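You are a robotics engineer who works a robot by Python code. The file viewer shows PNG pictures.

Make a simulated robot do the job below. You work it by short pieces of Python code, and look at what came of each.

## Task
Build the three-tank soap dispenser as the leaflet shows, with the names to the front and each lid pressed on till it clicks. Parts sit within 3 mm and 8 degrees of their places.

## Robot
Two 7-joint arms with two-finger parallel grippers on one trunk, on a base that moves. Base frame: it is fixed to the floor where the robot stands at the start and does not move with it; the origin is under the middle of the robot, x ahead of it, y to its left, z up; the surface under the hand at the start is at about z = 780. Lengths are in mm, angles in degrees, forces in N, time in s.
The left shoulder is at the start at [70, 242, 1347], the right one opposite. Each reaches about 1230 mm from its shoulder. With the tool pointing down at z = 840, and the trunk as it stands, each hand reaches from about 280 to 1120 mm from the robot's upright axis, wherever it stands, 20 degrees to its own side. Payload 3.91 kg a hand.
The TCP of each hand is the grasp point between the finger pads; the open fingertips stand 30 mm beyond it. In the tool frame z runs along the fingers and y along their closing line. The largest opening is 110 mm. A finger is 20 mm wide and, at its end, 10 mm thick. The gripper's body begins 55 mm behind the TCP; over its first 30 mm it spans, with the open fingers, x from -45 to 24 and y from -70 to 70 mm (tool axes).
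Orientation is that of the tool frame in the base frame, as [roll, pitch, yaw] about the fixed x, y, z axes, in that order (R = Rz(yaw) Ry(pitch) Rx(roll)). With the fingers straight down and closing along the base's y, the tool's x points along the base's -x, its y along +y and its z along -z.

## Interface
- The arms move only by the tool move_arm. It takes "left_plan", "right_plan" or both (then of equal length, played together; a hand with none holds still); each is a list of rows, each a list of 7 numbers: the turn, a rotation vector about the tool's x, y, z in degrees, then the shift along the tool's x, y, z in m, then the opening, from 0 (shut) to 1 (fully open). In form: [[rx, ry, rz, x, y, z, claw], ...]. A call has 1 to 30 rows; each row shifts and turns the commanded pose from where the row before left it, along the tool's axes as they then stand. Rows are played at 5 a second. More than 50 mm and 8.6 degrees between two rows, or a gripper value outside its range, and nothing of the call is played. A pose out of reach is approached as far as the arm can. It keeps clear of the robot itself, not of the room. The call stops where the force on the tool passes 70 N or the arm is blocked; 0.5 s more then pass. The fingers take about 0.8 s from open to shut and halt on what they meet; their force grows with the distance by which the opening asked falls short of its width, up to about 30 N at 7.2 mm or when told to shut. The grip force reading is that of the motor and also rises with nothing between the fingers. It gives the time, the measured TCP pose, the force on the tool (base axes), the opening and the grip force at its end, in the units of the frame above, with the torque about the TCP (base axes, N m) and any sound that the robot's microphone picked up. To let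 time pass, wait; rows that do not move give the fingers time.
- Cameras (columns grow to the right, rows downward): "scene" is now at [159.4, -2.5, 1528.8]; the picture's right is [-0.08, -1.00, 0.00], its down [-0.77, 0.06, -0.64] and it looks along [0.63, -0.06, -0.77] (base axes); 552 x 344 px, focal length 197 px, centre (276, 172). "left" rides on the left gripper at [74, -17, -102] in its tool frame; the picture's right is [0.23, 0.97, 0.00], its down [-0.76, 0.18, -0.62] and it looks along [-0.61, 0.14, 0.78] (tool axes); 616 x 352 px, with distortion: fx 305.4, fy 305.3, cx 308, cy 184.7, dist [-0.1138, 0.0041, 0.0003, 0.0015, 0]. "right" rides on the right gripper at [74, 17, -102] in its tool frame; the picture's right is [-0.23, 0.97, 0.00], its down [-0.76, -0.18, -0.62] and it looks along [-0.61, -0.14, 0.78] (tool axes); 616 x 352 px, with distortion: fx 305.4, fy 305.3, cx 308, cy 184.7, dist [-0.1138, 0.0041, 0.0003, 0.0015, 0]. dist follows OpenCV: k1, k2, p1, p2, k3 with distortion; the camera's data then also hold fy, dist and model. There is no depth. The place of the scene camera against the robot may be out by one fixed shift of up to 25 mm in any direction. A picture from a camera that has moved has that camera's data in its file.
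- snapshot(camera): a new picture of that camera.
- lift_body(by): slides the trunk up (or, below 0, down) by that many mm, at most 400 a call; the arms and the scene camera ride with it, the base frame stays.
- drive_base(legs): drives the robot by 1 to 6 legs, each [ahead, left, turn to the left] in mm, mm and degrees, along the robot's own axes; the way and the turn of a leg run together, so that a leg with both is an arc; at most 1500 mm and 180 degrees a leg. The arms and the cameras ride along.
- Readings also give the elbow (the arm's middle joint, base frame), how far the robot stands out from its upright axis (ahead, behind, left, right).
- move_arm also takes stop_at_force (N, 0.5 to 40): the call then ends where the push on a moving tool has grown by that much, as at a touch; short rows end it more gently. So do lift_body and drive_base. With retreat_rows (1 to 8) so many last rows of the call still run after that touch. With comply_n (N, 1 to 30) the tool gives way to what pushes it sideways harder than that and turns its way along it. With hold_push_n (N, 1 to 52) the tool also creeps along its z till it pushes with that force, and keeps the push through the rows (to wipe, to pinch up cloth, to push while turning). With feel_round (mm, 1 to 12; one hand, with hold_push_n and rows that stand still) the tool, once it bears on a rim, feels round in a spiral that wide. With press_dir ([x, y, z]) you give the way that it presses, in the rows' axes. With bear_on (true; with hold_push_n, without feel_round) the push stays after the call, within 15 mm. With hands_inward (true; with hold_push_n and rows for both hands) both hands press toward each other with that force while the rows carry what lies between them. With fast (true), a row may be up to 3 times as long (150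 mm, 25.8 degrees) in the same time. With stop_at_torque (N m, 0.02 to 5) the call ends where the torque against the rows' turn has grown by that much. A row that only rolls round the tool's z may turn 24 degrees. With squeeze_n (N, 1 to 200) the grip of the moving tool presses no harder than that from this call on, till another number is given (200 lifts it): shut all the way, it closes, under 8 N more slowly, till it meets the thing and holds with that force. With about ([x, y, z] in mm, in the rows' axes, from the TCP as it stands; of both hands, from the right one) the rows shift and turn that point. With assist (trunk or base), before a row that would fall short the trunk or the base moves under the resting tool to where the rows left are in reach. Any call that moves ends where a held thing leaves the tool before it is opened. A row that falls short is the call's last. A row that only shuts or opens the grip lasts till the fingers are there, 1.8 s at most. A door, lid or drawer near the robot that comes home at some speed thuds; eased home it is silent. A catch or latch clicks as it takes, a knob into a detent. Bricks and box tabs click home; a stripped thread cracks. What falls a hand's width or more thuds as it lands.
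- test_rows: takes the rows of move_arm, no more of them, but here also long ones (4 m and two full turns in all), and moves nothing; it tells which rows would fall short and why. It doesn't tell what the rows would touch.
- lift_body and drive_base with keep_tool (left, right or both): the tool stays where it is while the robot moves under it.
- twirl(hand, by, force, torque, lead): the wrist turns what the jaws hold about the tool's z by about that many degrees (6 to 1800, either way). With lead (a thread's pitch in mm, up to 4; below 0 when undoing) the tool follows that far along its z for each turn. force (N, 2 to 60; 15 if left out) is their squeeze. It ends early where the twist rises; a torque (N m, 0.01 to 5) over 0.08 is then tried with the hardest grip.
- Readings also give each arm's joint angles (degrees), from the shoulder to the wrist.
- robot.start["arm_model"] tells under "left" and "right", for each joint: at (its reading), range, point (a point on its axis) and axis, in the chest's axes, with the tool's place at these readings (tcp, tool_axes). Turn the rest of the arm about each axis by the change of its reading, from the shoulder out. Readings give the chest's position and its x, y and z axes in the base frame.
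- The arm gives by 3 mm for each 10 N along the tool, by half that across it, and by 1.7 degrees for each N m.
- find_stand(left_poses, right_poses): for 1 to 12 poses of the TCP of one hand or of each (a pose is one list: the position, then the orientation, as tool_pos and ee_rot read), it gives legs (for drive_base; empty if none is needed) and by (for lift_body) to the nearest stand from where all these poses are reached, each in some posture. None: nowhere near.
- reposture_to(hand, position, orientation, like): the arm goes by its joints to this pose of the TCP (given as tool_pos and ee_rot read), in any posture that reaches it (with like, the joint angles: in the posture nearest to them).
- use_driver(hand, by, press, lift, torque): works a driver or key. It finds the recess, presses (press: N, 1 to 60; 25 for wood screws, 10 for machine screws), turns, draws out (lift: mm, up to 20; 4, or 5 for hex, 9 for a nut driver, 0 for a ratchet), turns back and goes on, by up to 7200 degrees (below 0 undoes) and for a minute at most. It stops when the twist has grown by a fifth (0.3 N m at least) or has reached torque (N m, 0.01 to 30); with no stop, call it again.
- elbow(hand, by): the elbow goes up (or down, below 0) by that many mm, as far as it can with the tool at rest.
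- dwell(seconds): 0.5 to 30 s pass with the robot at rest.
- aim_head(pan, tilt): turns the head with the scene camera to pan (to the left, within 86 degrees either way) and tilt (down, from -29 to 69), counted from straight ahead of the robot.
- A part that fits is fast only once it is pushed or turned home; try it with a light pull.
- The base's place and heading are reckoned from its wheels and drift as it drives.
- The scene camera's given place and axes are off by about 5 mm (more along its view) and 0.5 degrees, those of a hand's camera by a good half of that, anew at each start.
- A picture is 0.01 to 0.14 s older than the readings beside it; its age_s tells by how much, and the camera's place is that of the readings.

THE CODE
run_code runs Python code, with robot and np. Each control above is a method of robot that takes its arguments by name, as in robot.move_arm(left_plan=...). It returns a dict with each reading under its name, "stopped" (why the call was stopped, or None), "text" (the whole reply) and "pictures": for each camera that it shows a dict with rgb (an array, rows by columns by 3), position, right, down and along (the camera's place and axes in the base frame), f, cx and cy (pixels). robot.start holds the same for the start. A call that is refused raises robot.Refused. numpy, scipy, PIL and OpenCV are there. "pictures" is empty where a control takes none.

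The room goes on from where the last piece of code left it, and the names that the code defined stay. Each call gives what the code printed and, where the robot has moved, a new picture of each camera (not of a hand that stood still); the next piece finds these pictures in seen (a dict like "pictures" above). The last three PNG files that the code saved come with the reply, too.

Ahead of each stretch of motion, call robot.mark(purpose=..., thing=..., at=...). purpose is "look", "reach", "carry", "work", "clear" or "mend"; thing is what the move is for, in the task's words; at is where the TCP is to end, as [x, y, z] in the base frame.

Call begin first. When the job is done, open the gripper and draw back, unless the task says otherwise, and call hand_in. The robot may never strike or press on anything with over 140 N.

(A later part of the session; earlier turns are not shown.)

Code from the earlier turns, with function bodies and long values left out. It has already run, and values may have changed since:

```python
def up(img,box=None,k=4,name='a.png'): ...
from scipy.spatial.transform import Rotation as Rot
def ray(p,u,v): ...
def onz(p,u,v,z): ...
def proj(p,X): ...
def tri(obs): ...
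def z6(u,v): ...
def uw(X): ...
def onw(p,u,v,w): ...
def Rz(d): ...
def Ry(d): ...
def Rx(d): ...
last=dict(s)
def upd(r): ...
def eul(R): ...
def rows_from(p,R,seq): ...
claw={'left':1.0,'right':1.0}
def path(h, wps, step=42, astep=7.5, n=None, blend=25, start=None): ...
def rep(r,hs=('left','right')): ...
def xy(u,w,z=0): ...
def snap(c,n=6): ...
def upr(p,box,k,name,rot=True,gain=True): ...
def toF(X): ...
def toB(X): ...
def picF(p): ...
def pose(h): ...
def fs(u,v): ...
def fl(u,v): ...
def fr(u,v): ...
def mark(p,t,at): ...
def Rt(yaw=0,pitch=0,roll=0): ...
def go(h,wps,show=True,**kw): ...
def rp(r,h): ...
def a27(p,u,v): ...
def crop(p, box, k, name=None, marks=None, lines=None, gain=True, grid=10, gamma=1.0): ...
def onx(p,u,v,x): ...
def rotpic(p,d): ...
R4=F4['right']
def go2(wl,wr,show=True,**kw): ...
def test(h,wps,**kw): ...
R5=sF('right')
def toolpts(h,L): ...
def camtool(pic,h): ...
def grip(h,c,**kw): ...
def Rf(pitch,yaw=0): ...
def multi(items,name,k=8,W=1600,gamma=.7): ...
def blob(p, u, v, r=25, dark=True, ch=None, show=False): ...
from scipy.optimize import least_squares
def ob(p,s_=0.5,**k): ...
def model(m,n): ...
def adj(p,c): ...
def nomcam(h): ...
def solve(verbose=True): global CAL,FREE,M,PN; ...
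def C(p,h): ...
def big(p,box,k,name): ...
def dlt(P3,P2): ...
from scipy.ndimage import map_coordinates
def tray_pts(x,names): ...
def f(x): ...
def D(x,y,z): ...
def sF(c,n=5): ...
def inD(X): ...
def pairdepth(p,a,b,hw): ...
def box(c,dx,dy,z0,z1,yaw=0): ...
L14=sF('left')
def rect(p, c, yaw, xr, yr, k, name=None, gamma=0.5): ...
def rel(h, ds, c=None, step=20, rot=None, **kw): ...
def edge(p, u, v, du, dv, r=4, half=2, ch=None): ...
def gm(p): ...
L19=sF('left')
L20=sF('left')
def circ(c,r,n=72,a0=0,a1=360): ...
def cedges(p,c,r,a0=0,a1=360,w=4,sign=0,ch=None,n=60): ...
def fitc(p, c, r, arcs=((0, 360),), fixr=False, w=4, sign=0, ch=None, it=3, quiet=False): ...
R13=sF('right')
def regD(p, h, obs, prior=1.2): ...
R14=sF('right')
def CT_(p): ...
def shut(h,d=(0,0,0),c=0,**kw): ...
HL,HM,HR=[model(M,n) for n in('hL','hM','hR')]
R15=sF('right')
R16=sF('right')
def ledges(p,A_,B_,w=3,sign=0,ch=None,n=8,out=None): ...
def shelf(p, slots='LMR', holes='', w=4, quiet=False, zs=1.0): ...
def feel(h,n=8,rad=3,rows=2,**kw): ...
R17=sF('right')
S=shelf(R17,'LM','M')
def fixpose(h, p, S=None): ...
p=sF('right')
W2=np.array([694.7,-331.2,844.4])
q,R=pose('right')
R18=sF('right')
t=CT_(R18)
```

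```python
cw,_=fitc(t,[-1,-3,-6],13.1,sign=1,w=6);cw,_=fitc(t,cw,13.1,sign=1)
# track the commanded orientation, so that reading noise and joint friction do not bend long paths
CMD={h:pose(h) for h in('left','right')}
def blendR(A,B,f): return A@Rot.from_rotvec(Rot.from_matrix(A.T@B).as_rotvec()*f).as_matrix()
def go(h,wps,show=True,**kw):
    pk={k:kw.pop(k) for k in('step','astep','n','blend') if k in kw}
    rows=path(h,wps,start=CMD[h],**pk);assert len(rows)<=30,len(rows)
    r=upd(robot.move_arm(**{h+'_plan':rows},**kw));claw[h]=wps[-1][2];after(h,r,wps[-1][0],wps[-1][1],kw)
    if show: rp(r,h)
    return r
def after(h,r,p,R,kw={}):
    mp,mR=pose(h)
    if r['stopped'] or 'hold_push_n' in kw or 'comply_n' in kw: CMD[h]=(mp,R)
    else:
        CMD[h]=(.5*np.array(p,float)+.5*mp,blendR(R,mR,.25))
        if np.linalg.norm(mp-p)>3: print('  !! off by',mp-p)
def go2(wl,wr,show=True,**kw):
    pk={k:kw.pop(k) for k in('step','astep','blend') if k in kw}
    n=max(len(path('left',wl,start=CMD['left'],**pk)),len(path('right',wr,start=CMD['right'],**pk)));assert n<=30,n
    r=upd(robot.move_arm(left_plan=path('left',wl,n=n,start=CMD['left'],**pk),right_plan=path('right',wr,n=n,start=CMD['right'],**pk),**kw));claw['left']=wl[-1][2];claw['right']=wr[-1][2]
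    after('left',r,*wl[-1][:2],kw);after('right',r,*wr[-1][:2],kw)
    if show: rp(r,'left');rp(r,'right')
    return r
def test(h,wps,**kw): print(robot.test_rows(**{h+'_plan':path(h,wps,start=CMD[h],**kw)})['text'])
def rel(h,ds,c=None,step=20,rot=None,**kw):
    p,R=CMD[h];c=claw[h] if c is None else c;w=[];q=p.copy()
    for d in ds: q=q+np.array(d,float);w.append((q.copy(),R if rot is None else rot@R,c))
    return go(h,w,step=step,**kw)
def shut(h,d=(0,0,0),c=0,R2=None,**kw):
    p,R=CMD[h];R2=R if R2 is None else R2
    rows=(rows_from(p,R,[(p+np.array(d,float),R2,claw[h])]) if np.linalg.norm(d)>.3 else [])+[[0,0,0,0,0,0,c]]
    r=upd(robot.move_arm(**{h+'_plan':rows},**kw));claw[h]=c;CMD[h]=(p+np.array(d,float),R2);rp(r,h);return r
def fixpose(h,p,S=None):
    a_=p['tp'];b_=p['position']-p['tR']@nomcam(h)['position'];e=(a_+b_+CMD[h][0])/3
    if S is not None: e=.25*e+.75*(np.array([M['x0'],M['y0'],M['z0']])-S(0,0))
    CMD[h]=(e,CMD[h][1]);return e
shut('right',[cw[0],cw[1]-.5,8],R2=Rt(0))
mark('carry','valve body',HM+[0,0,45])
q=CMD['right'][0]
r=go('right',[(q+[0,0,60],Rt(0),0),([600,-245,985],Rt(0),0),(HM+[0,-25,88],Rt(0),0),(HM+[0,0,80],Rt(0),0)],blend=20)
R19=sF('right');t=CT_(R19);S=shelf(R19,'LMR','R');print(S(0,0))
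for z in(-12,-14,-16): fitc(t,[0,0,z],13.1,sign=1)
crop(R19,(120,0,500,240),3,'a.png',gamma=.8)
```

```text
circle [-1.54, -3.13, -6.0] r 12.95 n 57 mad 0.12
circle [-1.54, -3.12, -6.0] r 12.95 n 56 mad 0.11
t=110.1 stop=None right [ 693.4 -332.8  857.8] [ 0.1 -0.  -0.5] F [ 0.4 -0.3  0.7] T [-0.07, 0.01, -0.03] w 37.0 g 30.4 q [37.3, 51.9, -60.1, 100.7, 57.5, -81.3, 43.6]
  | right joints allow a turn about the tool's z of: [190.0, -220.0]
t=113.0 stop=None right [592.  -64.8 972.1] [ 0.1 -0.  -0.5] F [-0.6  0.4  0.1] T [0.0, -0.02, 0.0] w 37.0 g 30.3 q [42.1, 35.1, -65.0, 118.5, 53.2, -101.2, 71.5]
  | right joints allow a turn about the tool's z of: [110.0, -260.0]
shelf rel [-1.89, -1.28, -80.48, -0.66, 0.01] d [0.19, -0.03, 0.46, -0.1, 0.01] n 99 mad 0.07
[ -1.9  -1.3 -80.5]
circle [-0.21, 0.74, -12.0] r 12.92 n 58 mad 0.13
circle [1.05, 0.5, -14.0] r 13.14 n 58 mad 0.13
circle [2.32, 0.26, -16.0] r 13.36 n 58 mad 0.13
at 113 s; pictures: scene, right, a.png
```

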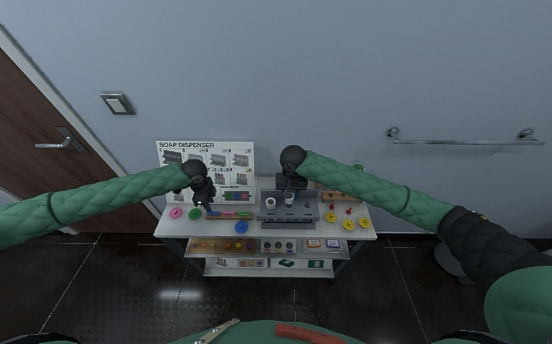

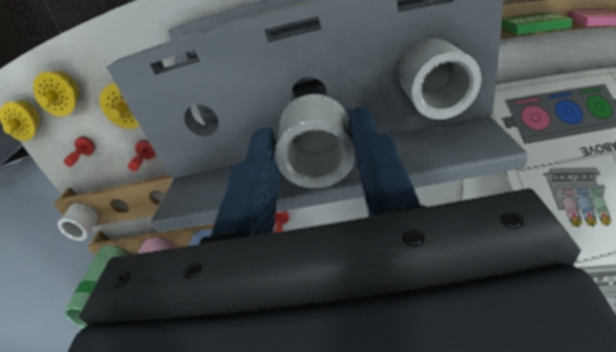

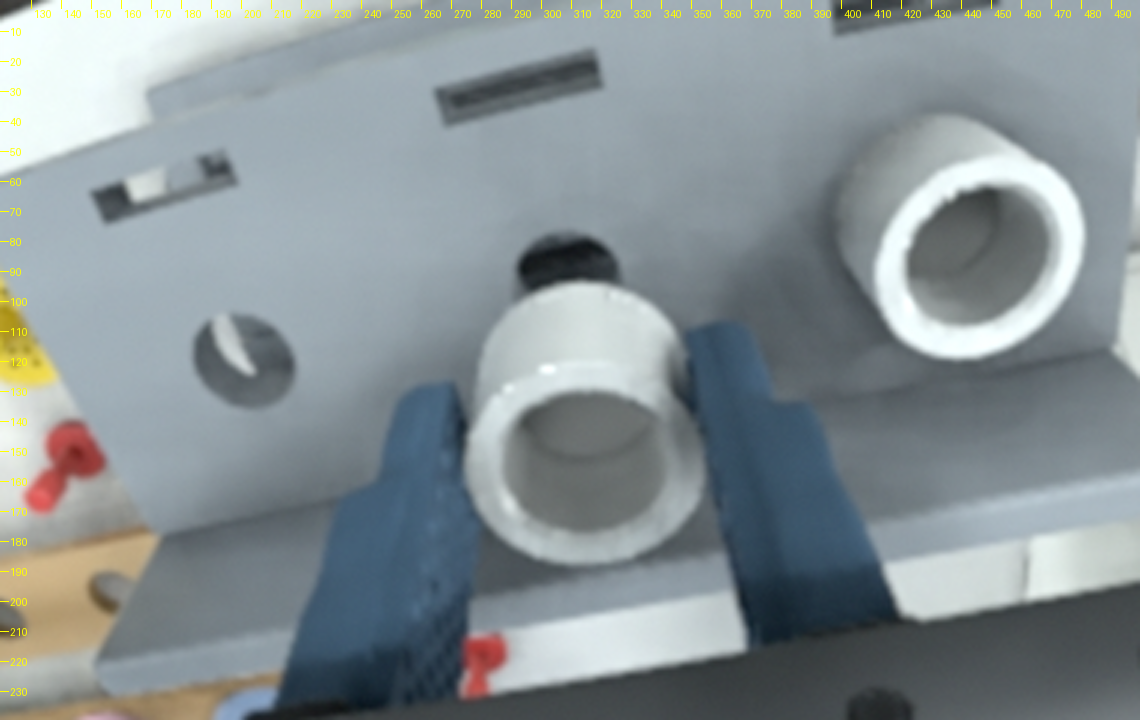

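```python
print(S(0,75))
for hh in(28,30,32):
    fitc(t,S(0,75,hh),13.1,sign=1);fitc(t,S(0,75,hh),19,sign=-1,arcs=((-80,140),))
fitc(t,S(0,75,0),19,arcs=((170,290),))
```

```text
[ -1.   73.7 -80.5]
circle [-1.14, 74.9, -52.48] r 13.3 n 57 mad 0.06
circle [-0.37, 75.47, -52.48] r 19.38 n 36 mad 0.04
circle [-2.07, 74.14, -50.48] r 13.13 n 57 mad 0.06
circle [-1.31, 74.71, -50.48] r 19.13 n 36 mad 0.04
circle [-3.0, 73.39, -48.48] r 12.97 n 57 mad 0.07
circle [-2.25, 73.95, -48.48] r 18.89 n 36 mad 0.04
circle [0.08, 76.22, -80.48] r 20.01 n 19 mad 0.39
at 113 s; pictures: none, as the robot has not moved
```

```python
r=rel('right',[[-3.7,-1.8,-10],[0,0,-29]],step=5,stop_at_force=6,blend=3)
R20=sF('right');S=shelf(R20,'MR','R');print(S(0,0))
```

```text
t=115.8 stop=stopped in row 10 (right hand): the force on the tool changed by as much as was asked; the commanded pose now lies on the row's line, as far along as the tool got right [588.4 -65.5 935.5] [ 0.1 -0.  -0.5] F [-0.4  0.2  1.1] T [-0.01, -0.04, 0.0] w 37.0 g 29.9 q [40.6, 35.6, -66.8, 117.0, 50.9, -98.2, 70.7]
  | right joints allow a turn about the tool's z of: [120.0, -260.0]
  | stopped in row 10 (right hand): the force on the tool changed by as much as was asked; the commanded pose now lies on the row's line, as far along as the tool got
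shelf rel [2.75, 0.98, -45.51, -0.62, 0.09] d [1.24, 1.5, -1.17, -0.06, 0.09] n 83 mad 0.06
[  2.7   1.  -45.5]
at 116 s; pictures: scene, right
```

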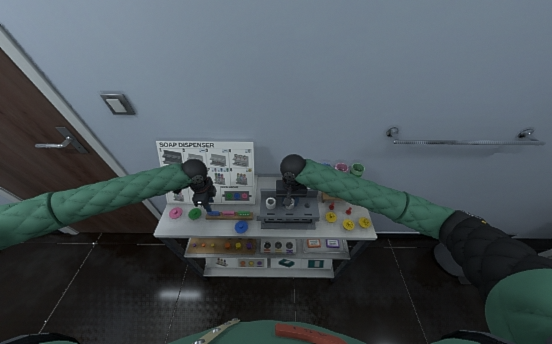

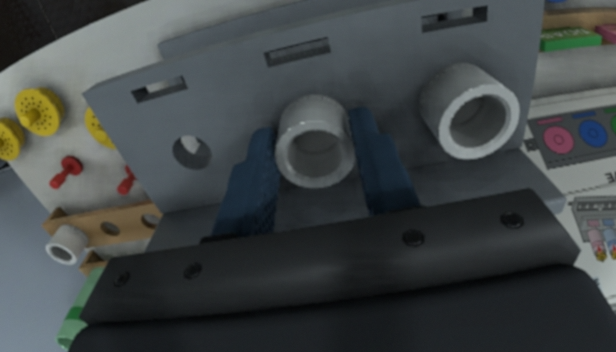

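```python
mark('clear','valve body',HM+[0,0,90])
fixpose('right',R20,S)
shut('right',c=.42)
W3=np.array([694.6,-389,844.4])
mark('reach','valve body',W3+[0,0,14])
q=CMD['right'][0]
r=go('right',[(q+[0,0,45],Rt(0),.42),([605,-240,980],Rt(0),.42),(W3+[0,0,70],Rt(0),.42),(W3+[0,0,14],Rt(0),.42)],blend=20)
R21=sF('right');t=CT_(R21);cw,_=fitc(t,[0,0,W3[2]-R21['tp'][2]],13.1,sign=1,w=6);crop(R21,(120,0,500,240),3,'a.png',gamma=.8)
```

```text
t=117.4 stop=None right [587.  -67.4 935. ] [ 0.   0.  -0.5] F [-0.4  0.3  0.6] T [0.01, -0.0, 0.02] w 46.0 g 0.1 q [40.5, 35.7, -66.8, 117.0, 50.9, -98.2, 70.7]
  | right joints allow a turn about the tool's z of: [120.0, -260.0]
t=120.9 stop=None right [ 693.2 -388.4  855.9] [-0.  -0.1 -0. ] F [-0.3 -0.3  0.2] T [0.02, 0.0, 0.0] w 46.0 g 0.0 q [36.7, 55.7, -59.5, 99.4, 59.8, -78.7, 39.0]
  | right joints allow a turn about the tool's z of: [190.0, -210.0]
circle [0.74, -1.66, -11.5] r 12.83 n 59 mad 0.1
at 121 s; pictures: scene, right, a.png
```

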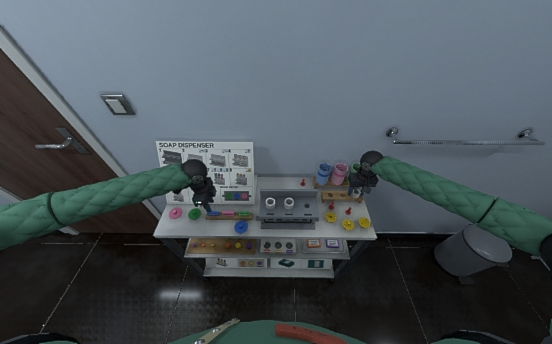

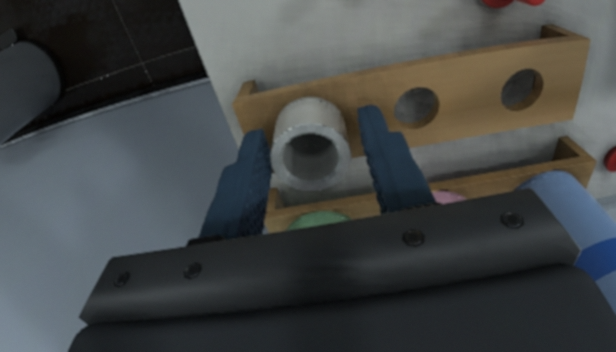

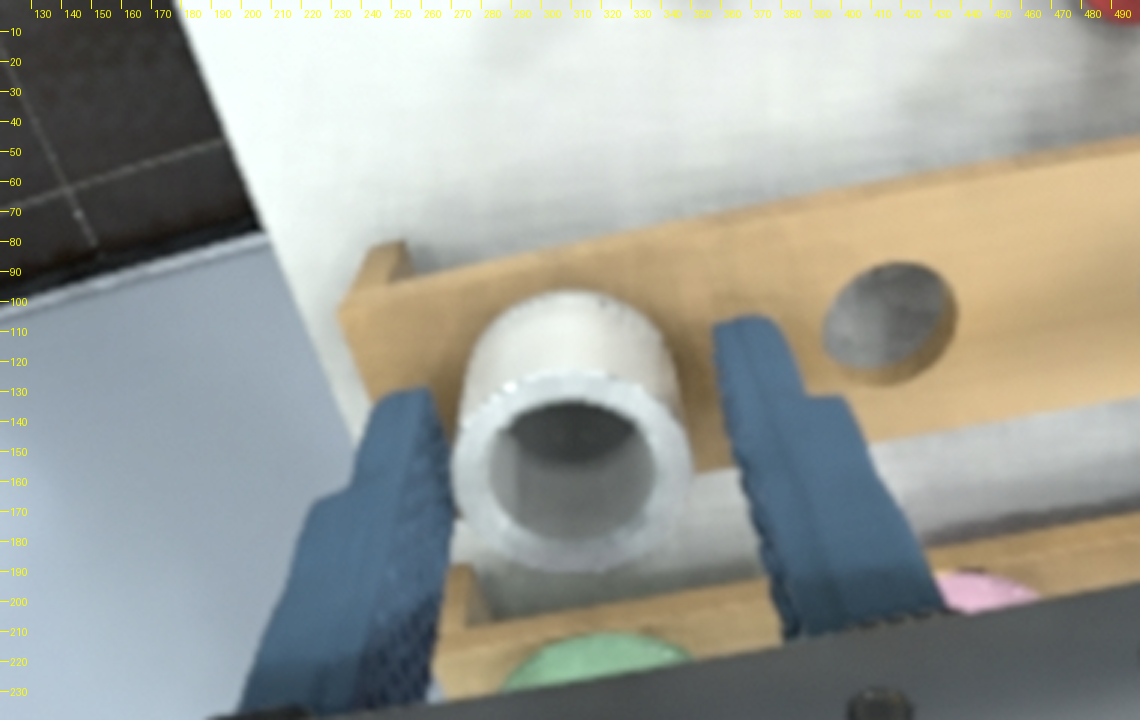

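```python
def body_rel(t,z0=-14):
    c1,r1=fitc(t,[1,0,z0],13.1,sign=1,w=6,quiet=True);z=z0-(13.13-r1)/.108
    z=.5*z+.5*z0
    c1,r1=fitc(t,[c1[0]+.63*(z0-z),c1[1],z],13.1,sign=1);return c1+[.75,0,0]
shut('right',[2,-2.2,0])
mark('carry','valve body',HR+[0,0,45])
q=CMD['right'][0]
r=go('right',[(q+[0,0,58],Rt(0),0),([600,-255,975],Rt(0),0),(HR+[0,-20,84],Rt(0),0),(HR+[-1,0,78],Rt(0),0)],blend=20)
R22=sF('right');t=CT_(R22);S=shelf(R22,'MR','');b=body_rel(t,-13);print(S(0,-75),b)
crop(R22,(120,0,500,240),3,'a.png',gamma=.8)
```

```text
t=122.0 stop=None right [ 696.2 -389.   856.5] [ 0.1  0.2 -0. ] F [ 0.1  0.3 -0.9] T [0.02, 0.02, -0.03] w 37.0 g 30.1 q [36.8, 55.6, -59.4, 98.9, 60.2, -78.7, 38.5]
  | right joints allow a turn about the tool's z of: [200.0, -210.0]
t=125.4 stop=None right [ 589.8 -142.1  968.3] [ 0.1  0.2 -0. ] F [-0.2  0.3  0.1] T [0.0, 0.01, 0.0] w 37.0 g 29.9 q [40.2, 43.4, -62.6, 120.9, 55.2, -97.9, 66.5]
  | right joints allow a turn about the tool's z of: [120.0, -250.0]
shelf rel [0.89, 76.32, -76.73, -0.55, -0.11] d [0.79, 0.33, 0.4, 0.01, -0.11] n 43 mad 0.07
circle [-0.03, 0.42, -12.92] r 13.14 n 59 mad 0.1
[  0.2   1.3 -76.7] [  0.7   0.4 -12.9]
at 125 s; pictures: scene, right, a.png
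```

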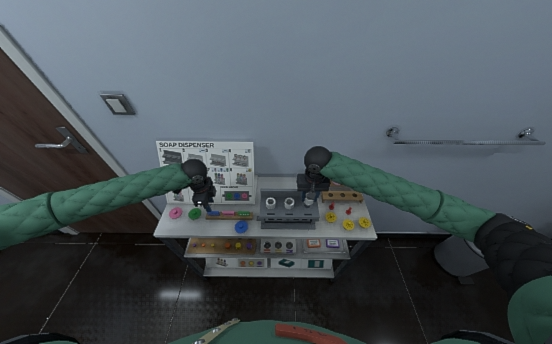

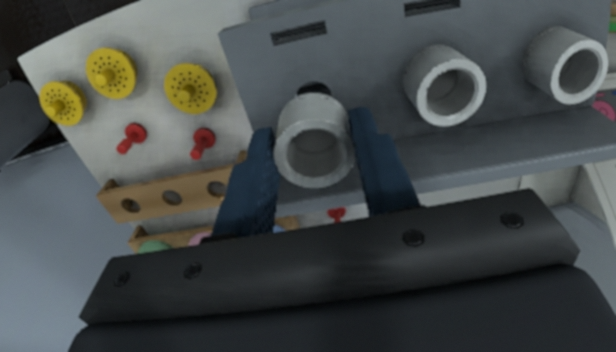

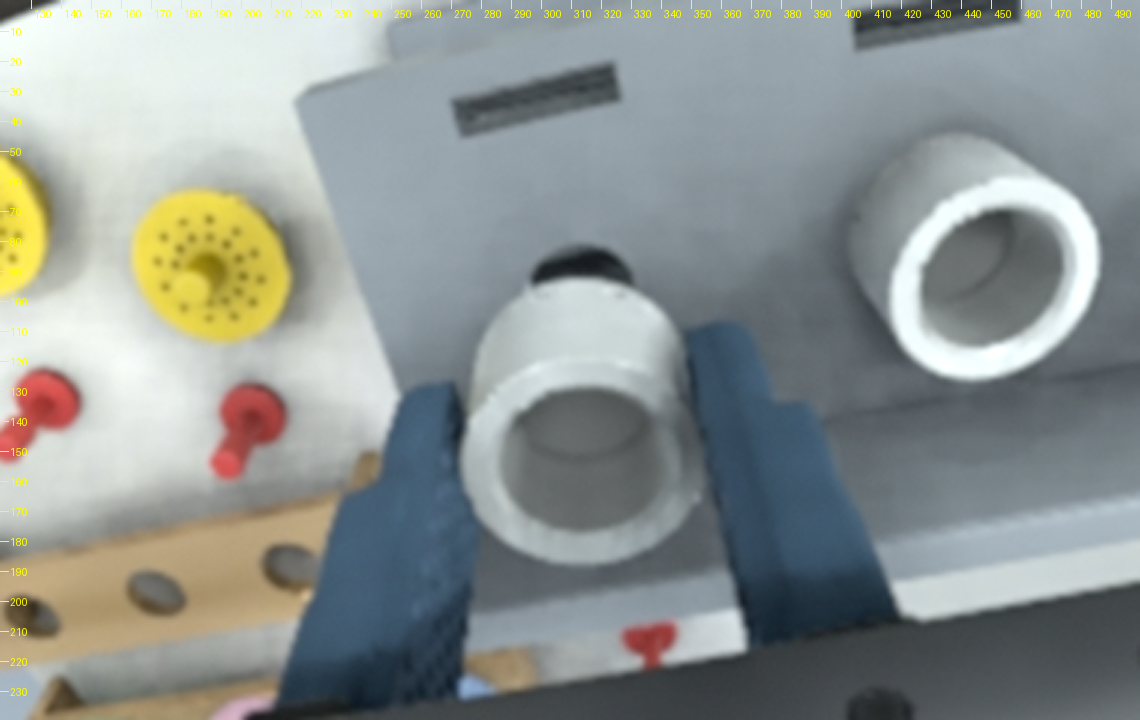

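```python
r=rel('right',[[-.5,.9,-8],[0,0,-29]],step=5,stop_at_force=6,blend=3)
R23=sF('right');t=CT_(R23);S=shelf(R23,'MR','');print(S(0,-75))
for hh in(2,4,6,8): fitc(t,S(0,0,hh),13.1,fixr=True,arcs=((-10,80),),w=5,it=1)
print(S(0,0))
multi([(R23,(410,40,530,170)),(R22,(180,118,225,165)),(R22,(110,115,155,160)),(L19,(0,30,30,100)),(L14,(0,0,90,80)),(R14,(100,0,180,50)),(R14,(260,0,320,60))],'a.png',k=8,gamma=.7)
```

```text
t=128.2 stop=stopped in row 10 (right hand): the force on the tool changed by as much as was asked; the commanded pose now lies on the row's line, as far along as the tool got right [ 588.  -142.4  934.4] [ 0.1  0.2 -0. ] F [0.2 1.3 0.6] T [-0.02, -0.01, 0.06] w 37.0 g 29.6 q [39.0, 43.2, -64.5, 118.8, 53.0, -95.0, 65.7]
  | right joints allow a turn about the tool's z of: [130.0, -250.0]
  | stopped in row 10 (right hand): the force on the tool changed by as much as was asked; the commanded pose now lies on the row's line, as far along as the tool got
shelf rel [1.42, 75.64, -42.81, -0.62, -0.02] d [-0.46, -0.66, 0.43, -0.06, -0.02] n 56 mad 0.06
[  0.6   0.6 -42.8]
circle [2.91, 76.48, -40.81] r 13.1 n 11 mad 0.11
circle [1.74, 75.49, -38.81] r 13.1 n 13 mad 0.06
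circle [0.48, 74.59, -36.81] r 13.1 n 13 mad 0.06
circle [-0.7, 73.76, -34.81] r 13.1 n 14 mad 0.05
[  1.4  75.6 -42.8]
at 128 s; pictures: scene, right
```

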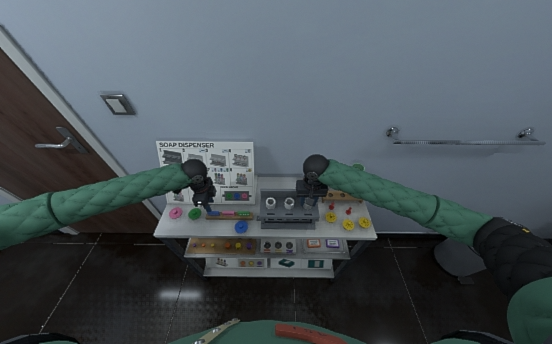

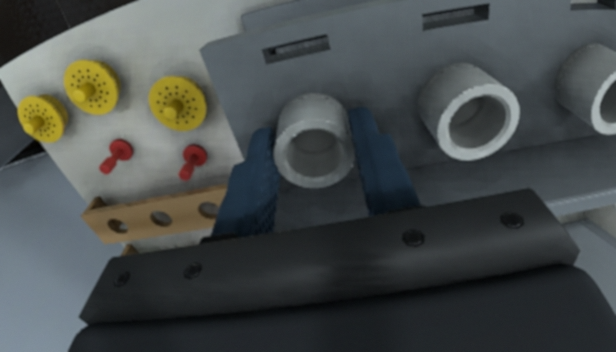

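```python
multi([(L19,(0,30,30,100)),(L14,(30,10,90,80)),(R14,(100,0,180,50)),(R14,(260,0,320,60)),(R23,(170,135,215,185)),(R23,(92,132,140,180)),(R18,(535,150,600,212))],'d.png',k=7,gamma=.7)
```

```text
at 128 s; pictures: d.png
```

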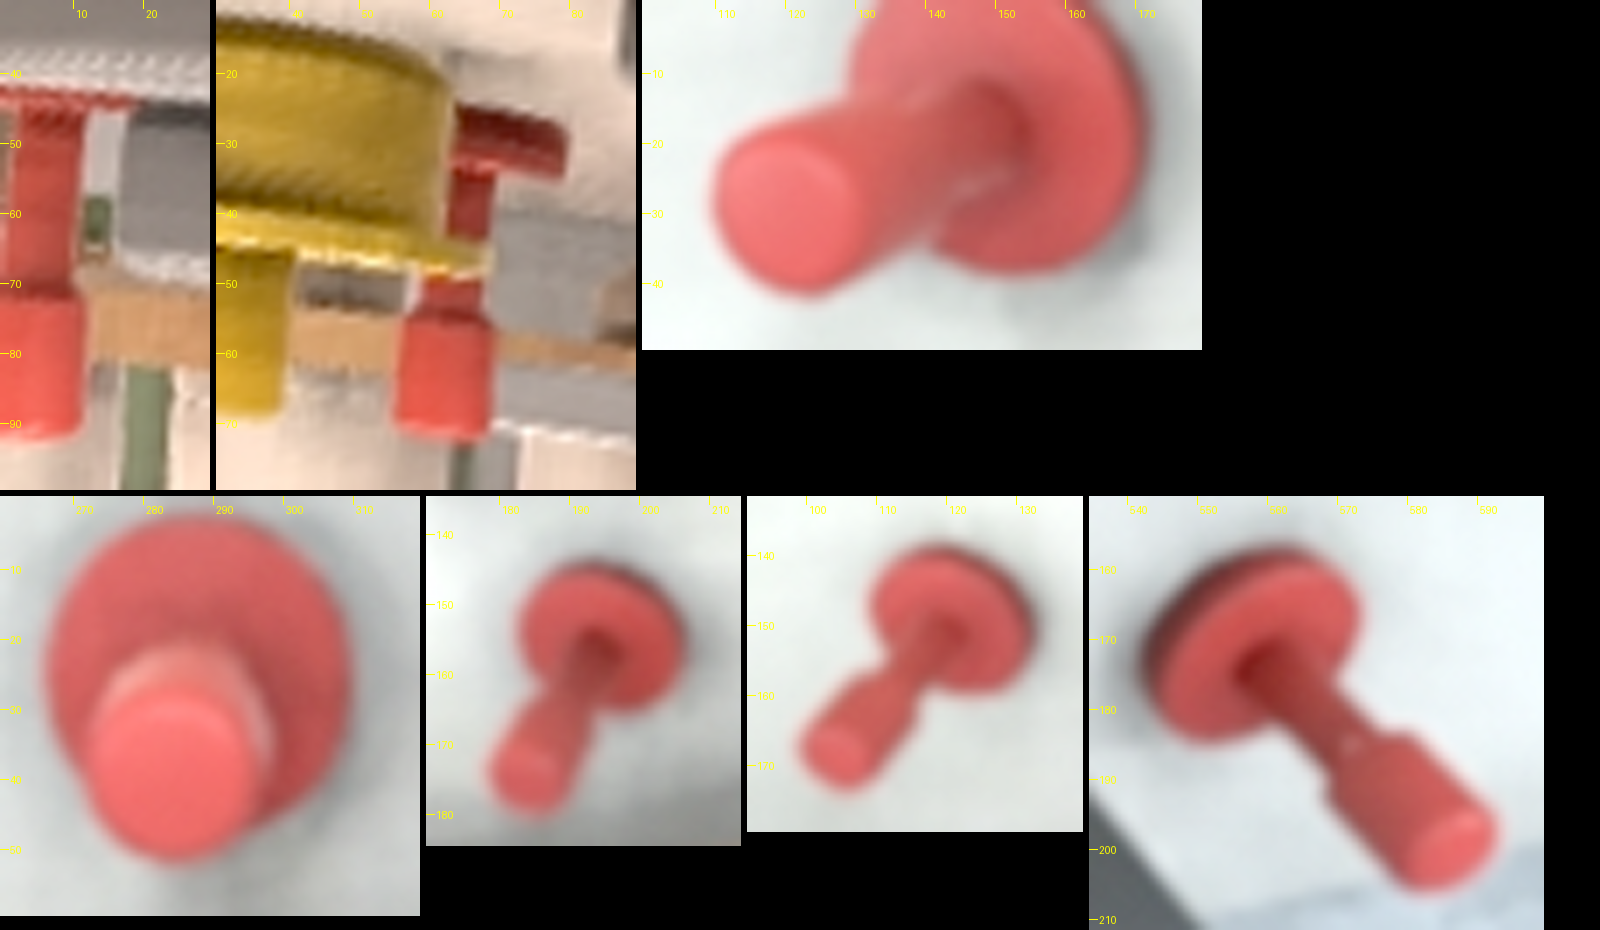

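```python
def CF(p,S=None):
    # calibrated camera in F, with the best estimate of the TCP
    t=CT_(p);h=p['h'];e=(p['tp']+p['position']-p['tR']@nomcam(h)['position'])/2
    if S is not None: e=.25*e+.75*(np.array([M['x0'],M['y0'],M['z0']])-S(0,0))
    t['position']=t['position']+e;return t
f14,f23,f18,f13=CF(R14),CF(R23,S),CF(R18),CF(R13);l14=CF(L14)
print('pin1 top',tri([(f14,284.5,39.5),(f23,183,174.2),(f13,292.8,35),(l14,61.3,71.5)]))
print('pin2 top',tri([(f14,120.2,30),(f23,104.8,168.8),(f13,179.8,26.7)]))
print('pin3 top',tri([(f18,584.5,199.5),(f13,460.6,164.3),(C(R5,'right'),222.5,56)]))
for f,c in((f14,[650,-275,784]),(f13,[650,-275,784]),(f23,[650,-275,784]),(f13,[621,-348,784]),(f23,[621,-348,784]),(f13,[787,-154,784]),(f18,[787,-154,784])): fitc(f,c,11.5,ch=[1,-1,0],sign=-1,w=5)
fitc(f14,[648,-275,819.5],5.5,ch=[1,-1,0],arcs=((-60,60),),sign=-1,w=5)
print([onx(l14,*uv,648) for uv in[(61.3,72),(62.5,54),(66,33),(67,25.5),(54.5,62),(68.5,63)]])
```

```text
pin1 top (array([ 646.1, -275.1,  818.7]), [0.6, 0.9, 0.8, 0.3])
pin2 top (array([ 621.4, -350.2,  816.2]), [0.5, 0.9, 0.7])
pin3 top (array([ 787. , -154.8,  817.7]), [0.5, 0.7, 0.8])
circle [646.65, -275.02, 784.0] r 12.28 n 49 mad 0.1
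circle [647.17, -275.89, 784.0] r 12.2 n 60 mad 0.09
circle [647.13, -275.15, 784.0] r 12.2 n 55 mad 0.23
circle [621.37, -350.02, 784.0] r 12.25 n 44 mad 0.14
circle [621.46, -348.94, 784.0] r 12.15 n 58 mad 0.39
circle [788.46, -153.59, 784.0] r 12.18 n 57 mad 0.17
circle [789.47, -151.4, 784.0] r 12.17 n 55 mad 0.16
circle [646.01, -274.56, 819.5] r 5.69 n 20 mad 0.06
[array([ 648. , -276.3,  819.5]), array([ 648. , -276.5,  803.9]), array([ 648. , -275.1,  785.7]), array([ 648. , -275. ,  779.3]), array([ 648. , -284. ,  811.7]), array([ 648. , -269.8,  811. ])]
at 128 s; pictures: none, as the robot has not moved
```

```python
multi([(R15,(30,225,200,325)),(R4,(190,145,365,245))],'e.png',k=8,gamma=.7)
multi([(L14,(10,70,160,160)),(L20,(40,140,145,215)),(R17,(10,260,110,352))],'f.png',k=6,gamma=.7)
f4=C(R4,'right')
print('wall',onz(f13,480,180,780),onz(f13,600,158,780),onz(f4,400,173,780),onz(C(R5,'right'),190,70,780))
```

```text
wall [ 844.  -113.8  780. ] [845.4  35.7 780. ] [ 842.9 -132.3  780. ] [ 839.1 -136.7  780. ]
at 128 s; pictures: e.png, f.png
```

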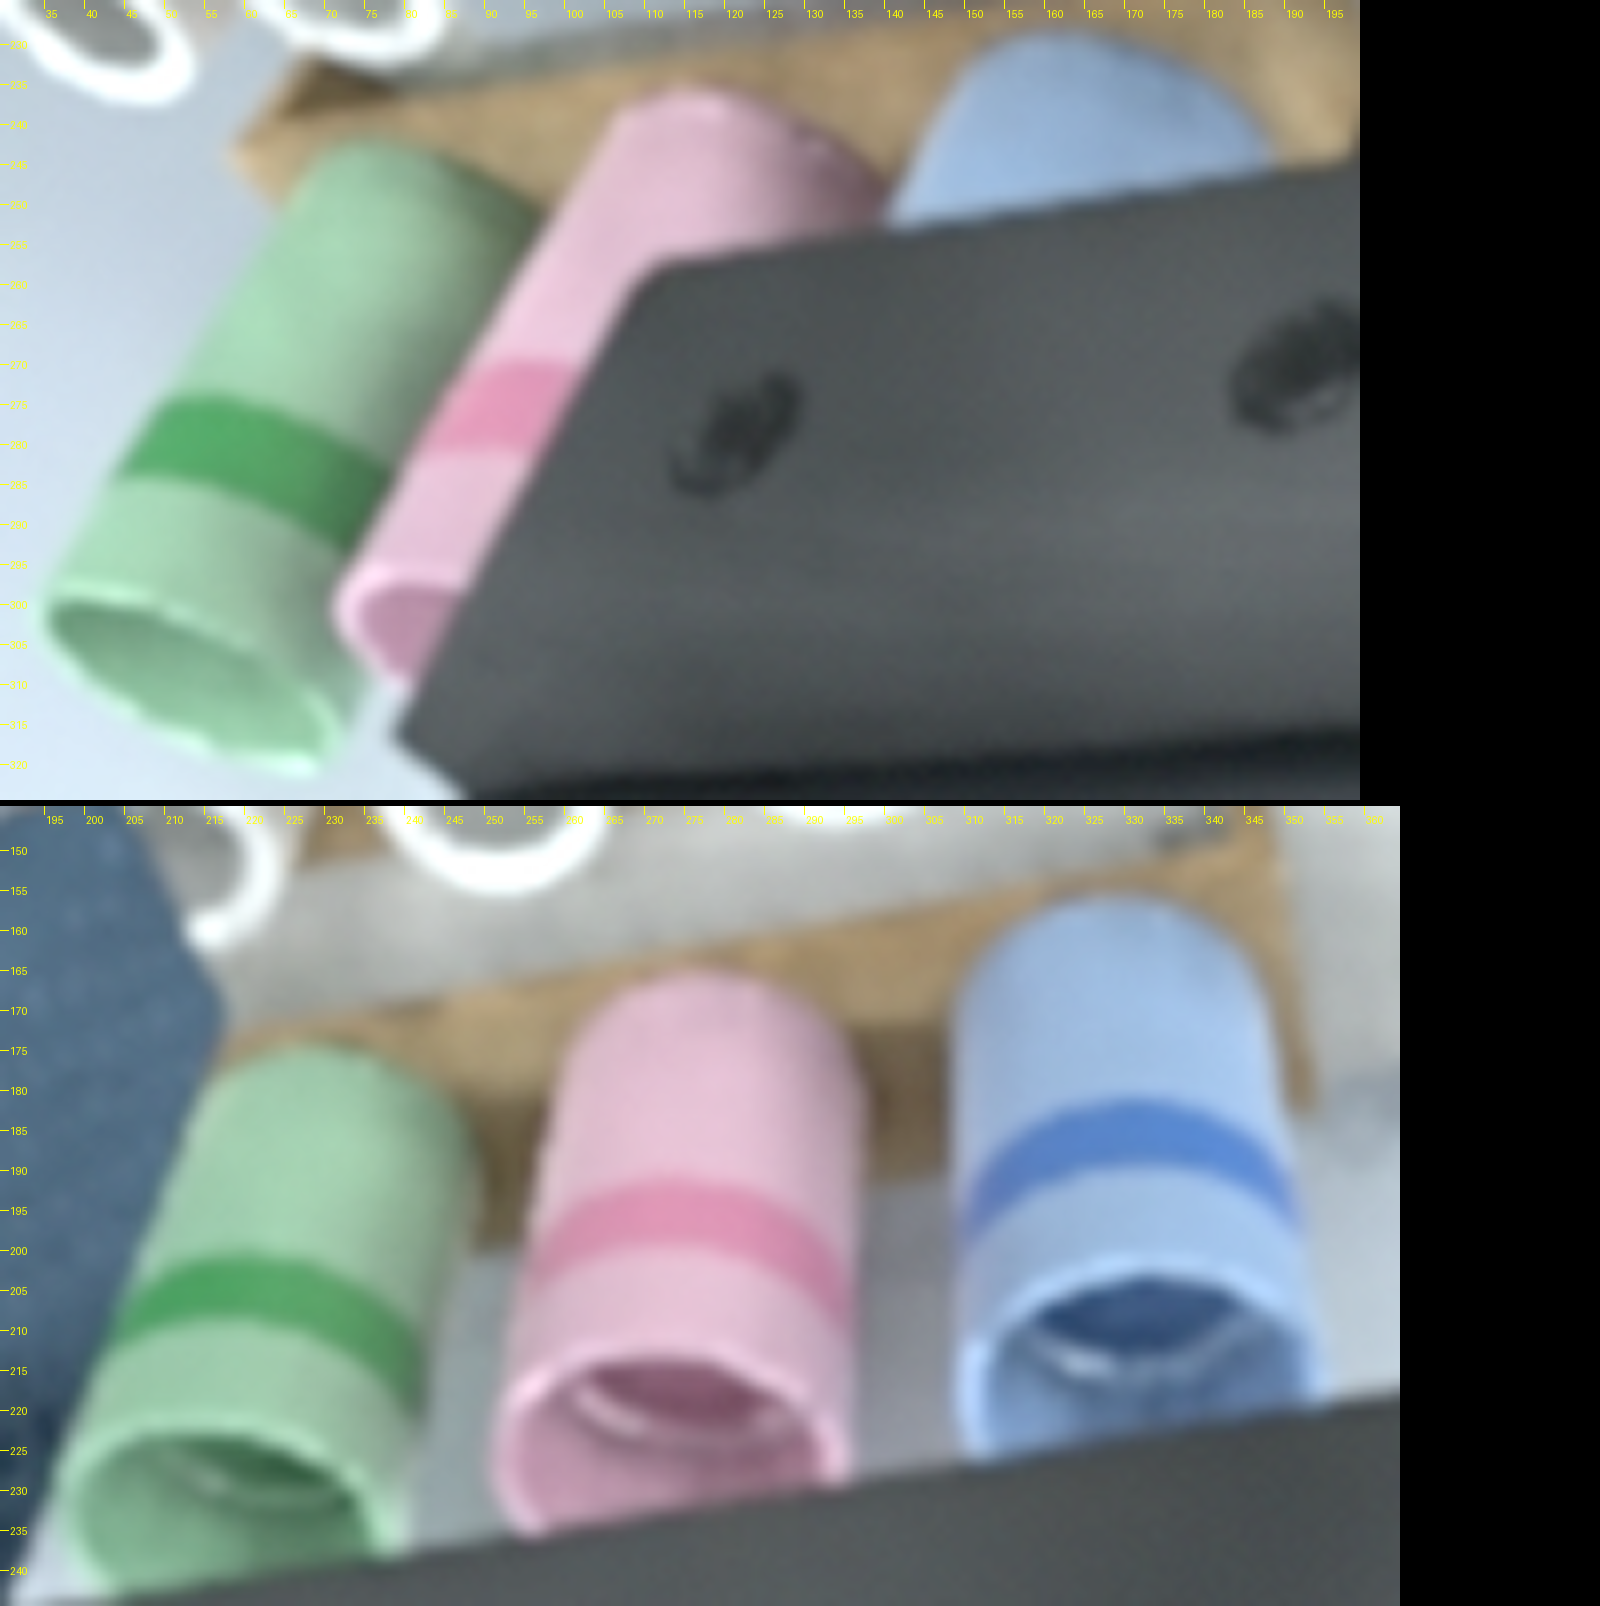

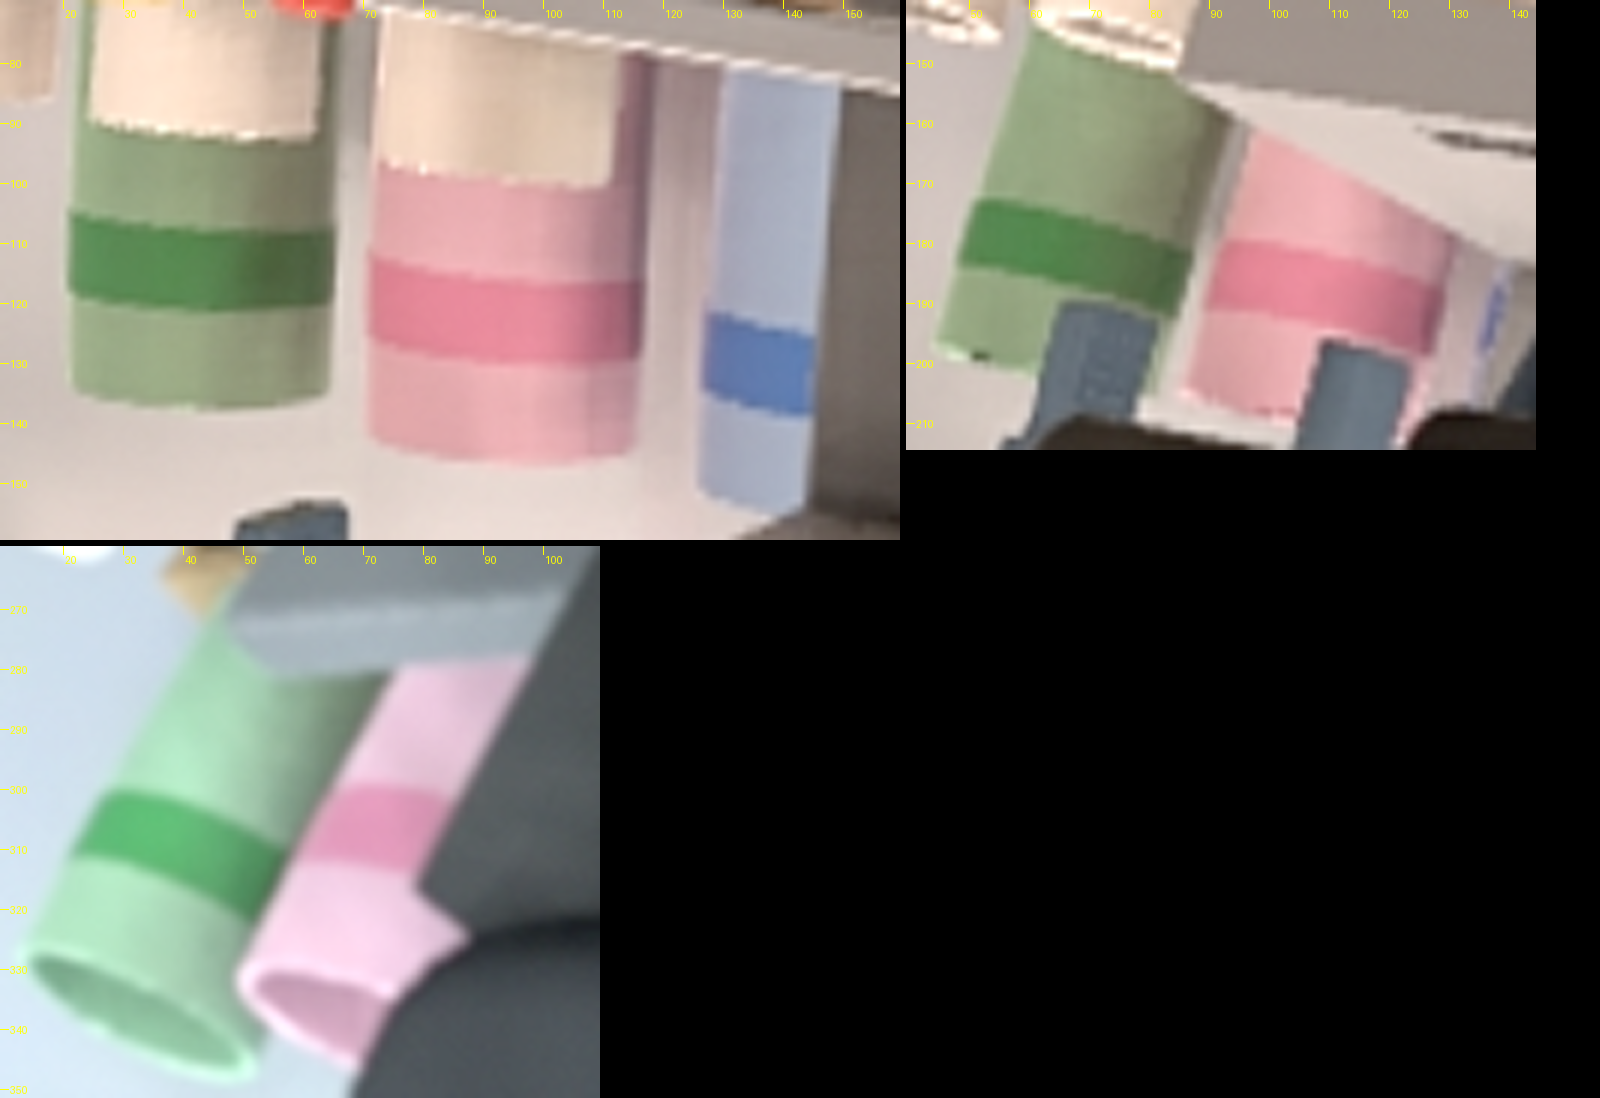

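```python
f15=CF(R15);f17=CF(R17)
g,e=tri([(f15,53,310),(f17,32.5,337.5),(f4,218,237)]);print(g,e)
print(onx(l14,43,137.5,g[0]-20))
for y in(-391,-319,-247): fitc(f4,[g[0],y,g[2]],24.5,arcs=((110,250),),sign=-1,w=5)
fitc(f15,g,24.5,w=3,sign=1)
print('rack',tri([(f15,58,243.5),(f13,165.5,191)]),tri([(f18,519,184),(CF(R21),594,165)]))
```

```text
[ 791.8 -406.8  908.3] [0.2, 2.2, 2.3]
[ 771.8 -389.2  914.2]
circle [784.44, -398.54, 908.25] r 20.82 n 15 mad 0.2
circle [787.46, -318.97, 908.25] r 21.42 n 13 mad 0.26
circle [793.99, -246.68, 908.25] r 30.75 n 22 mad 0.12
circle [790.25, -406.74, 908.25] r 24.19 n 60 mad 0.71
rack (array([ 760.7, -443.4,  805.4]), [0.4, 0.4]) (array([ 765.5, -205.2,  810.2]), [0.9, 0.9])
at 128 s; pictures: none, as the robot has not moved
```

```python
mark('clear','valve body',HR+[0,0,90])
fixpose('right',R23,S)
shut('right',c=.42)
Rn=Rt(0,15);PIN=[np.array([646.5,-275.2,818.3]),np.array([621.4,-349.8,818.3]),np.array([788,-153.8,818.3])]
def pinG(P): return P+[0,0,-7.8]-30*Rn[:,2]
mark('reach','valve pin',pinG(PIN[0]))
q=CMD['right'][0]
r=go('right',[(q+[0,0,42],Rt(0,3),.42),([620,-255,955],Rt(0,12),.3),(pinG(PIN[0])+[0,0,40],Rn,.24),(pinG(PIN[0]),Rn,.24)],blend=15,step=35)
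R24=sF('right');t=CT_(R24);fitc(t,PIN[0]-R24['tp']+[0,0,-34],12.2,ch=[1,-1,0],sign=-1,w=5,arcs=((100,260),));fitc(t,PIN[0]-R24['tp'],5.9,ch=[1,-1,0],sign=-1,w=5,arcs=((-80,80),))
crop(R24,(230,50,400,180),7,'a.png',gamma=.8)
```

```text
t=129.0 stop=None right [ 587.6 -141.8  933.9] [-0.   0.2 -0. ] F [ 0.7 -0.5  0.4] T [-0.02, 0.02, 0.0] w 46.2 g 0.0 q [39.0, 43.1, -64.5, 118.8, 53.0, -95.0, 65.8]
  | right joints allow a turn about the tool's z of: [130.0, -250.0]
t=132.2 stop=None right [ 639.3 -274.2  839.1] [  0.1 -15.   -0. ] F [-0.6  0.6  0.3] T [0.01, 0.02, 0.0] w 25.8 g 0.1 q [32.0, 53.3, -64.0, 112.0, 38.6, -71.9, 57.3]
  | right joints allow a turn about the tool's z of: [180.0, -270.0]
circle [4.59, -1.14, -54.8] r 10.68 n 25 mad 0.18
circle [7.64, -1.11, -20.8] r 5.4 n 26 mad 0.06
at 132 s; pictures: scene, right, a.png
```

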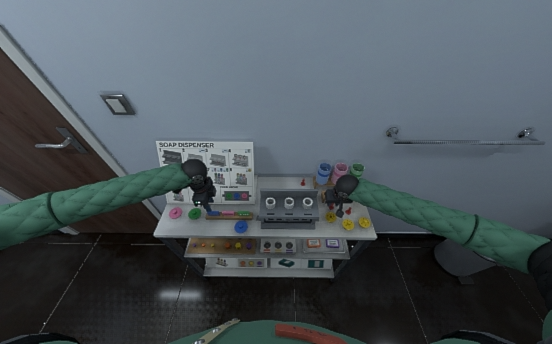

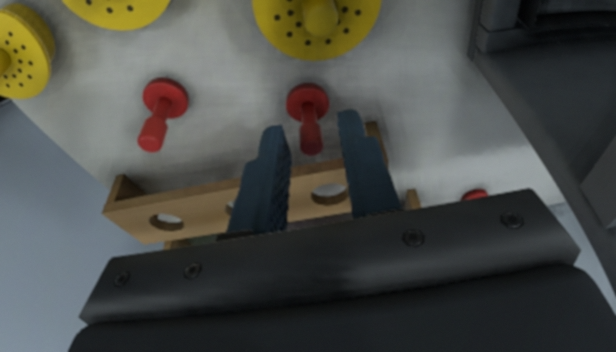

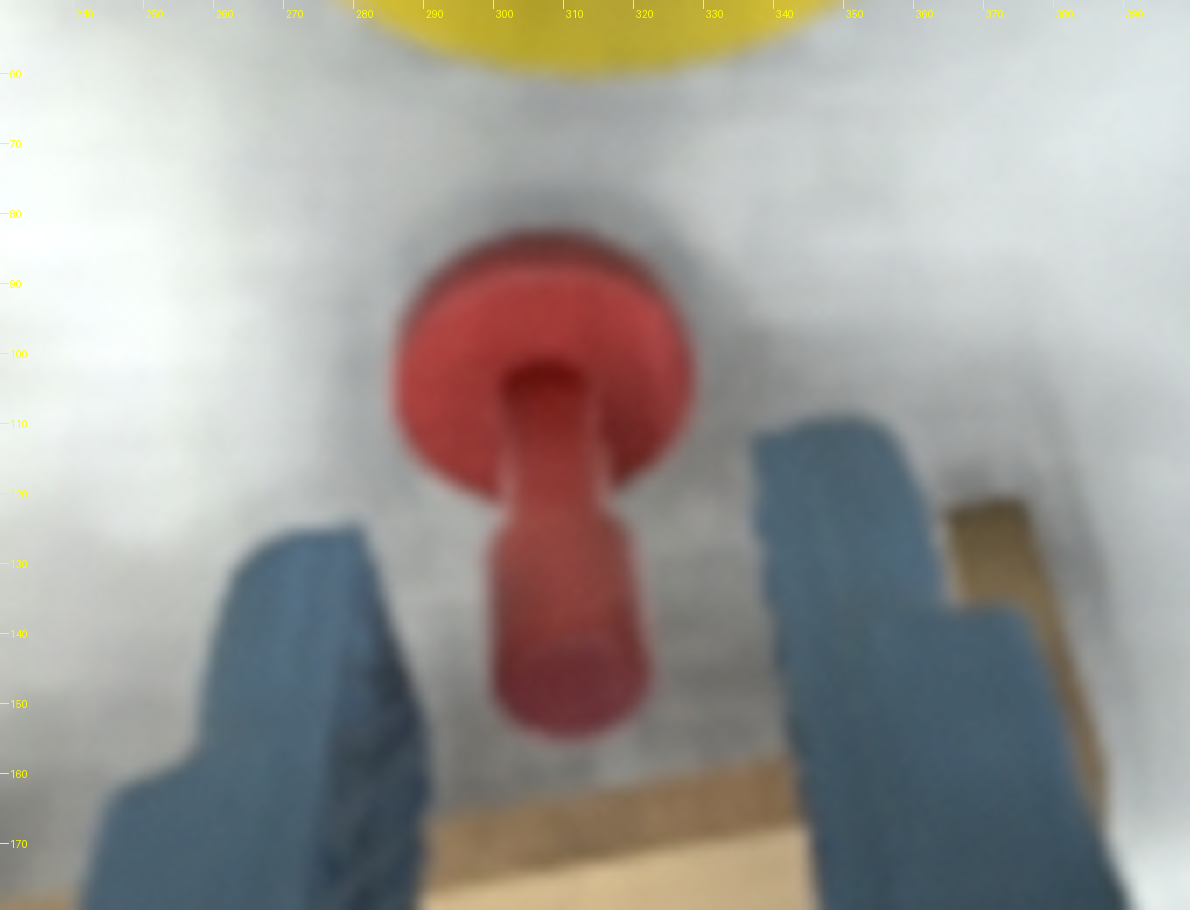

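```python
shut('right',[0,-1.5,0])
def pinH(H): return H+[-7.6,0,30+59+11]
mark('carry','valve pin',HL+[-7.6,0,63])
q=CMD['right'][0]
r=go('right',[(q+[0,0,40],Rn,0),([590,-250,1000],Rn,0),(pinH(HL)+[0,-25,8],Rn,0),(pinH(HL),Rn,0)],blend=20)
R25=sF('right');t=CT_(R25);S=shelf(R25,'LM','')
crop(t,(230,20,400,180),7,'a.png',gamma=.8,lines=[circ(S(0,75,30),13.1),circ(S(0,75,30),19.1),circ([7.6,.4,-55],12.1)])
```

```text
t=132.9 stop=None right [ 637.7 -276.2  839.5] [  0.1 -15.   -0. ] F [-0.1  0.5  0.3] T [-0.0, 0.02, -0.03] w 10.6 g 29.6 q [31.9, 53.4, -63.9, 112.0, 38.7, -71.8, 57.2]
  | right joints allow a turn about the tool's z of: [180.0, -270.0]
t=136.6 stop=None right [584.5   9.9 990.4] [ -0. -15.  -0.] F [0.  0.9 0.5] T [0.03, -0.0, -0.03] w 10.6 g 29.6 q [42.5, 28.6, -68.9, 121.9, 36.3, -102.3, 76.4]
  | right joints allow a turn about the tool's z of: [130.0, -300.0]
shelf rel [5.85, -75.42, -99.99, -0.61, -0.07] d [0.52, 0.58, -0.75, -0.05, -0.07] n 35 mad 0.04
at 137 s; pictures: scene, right, a.png
```

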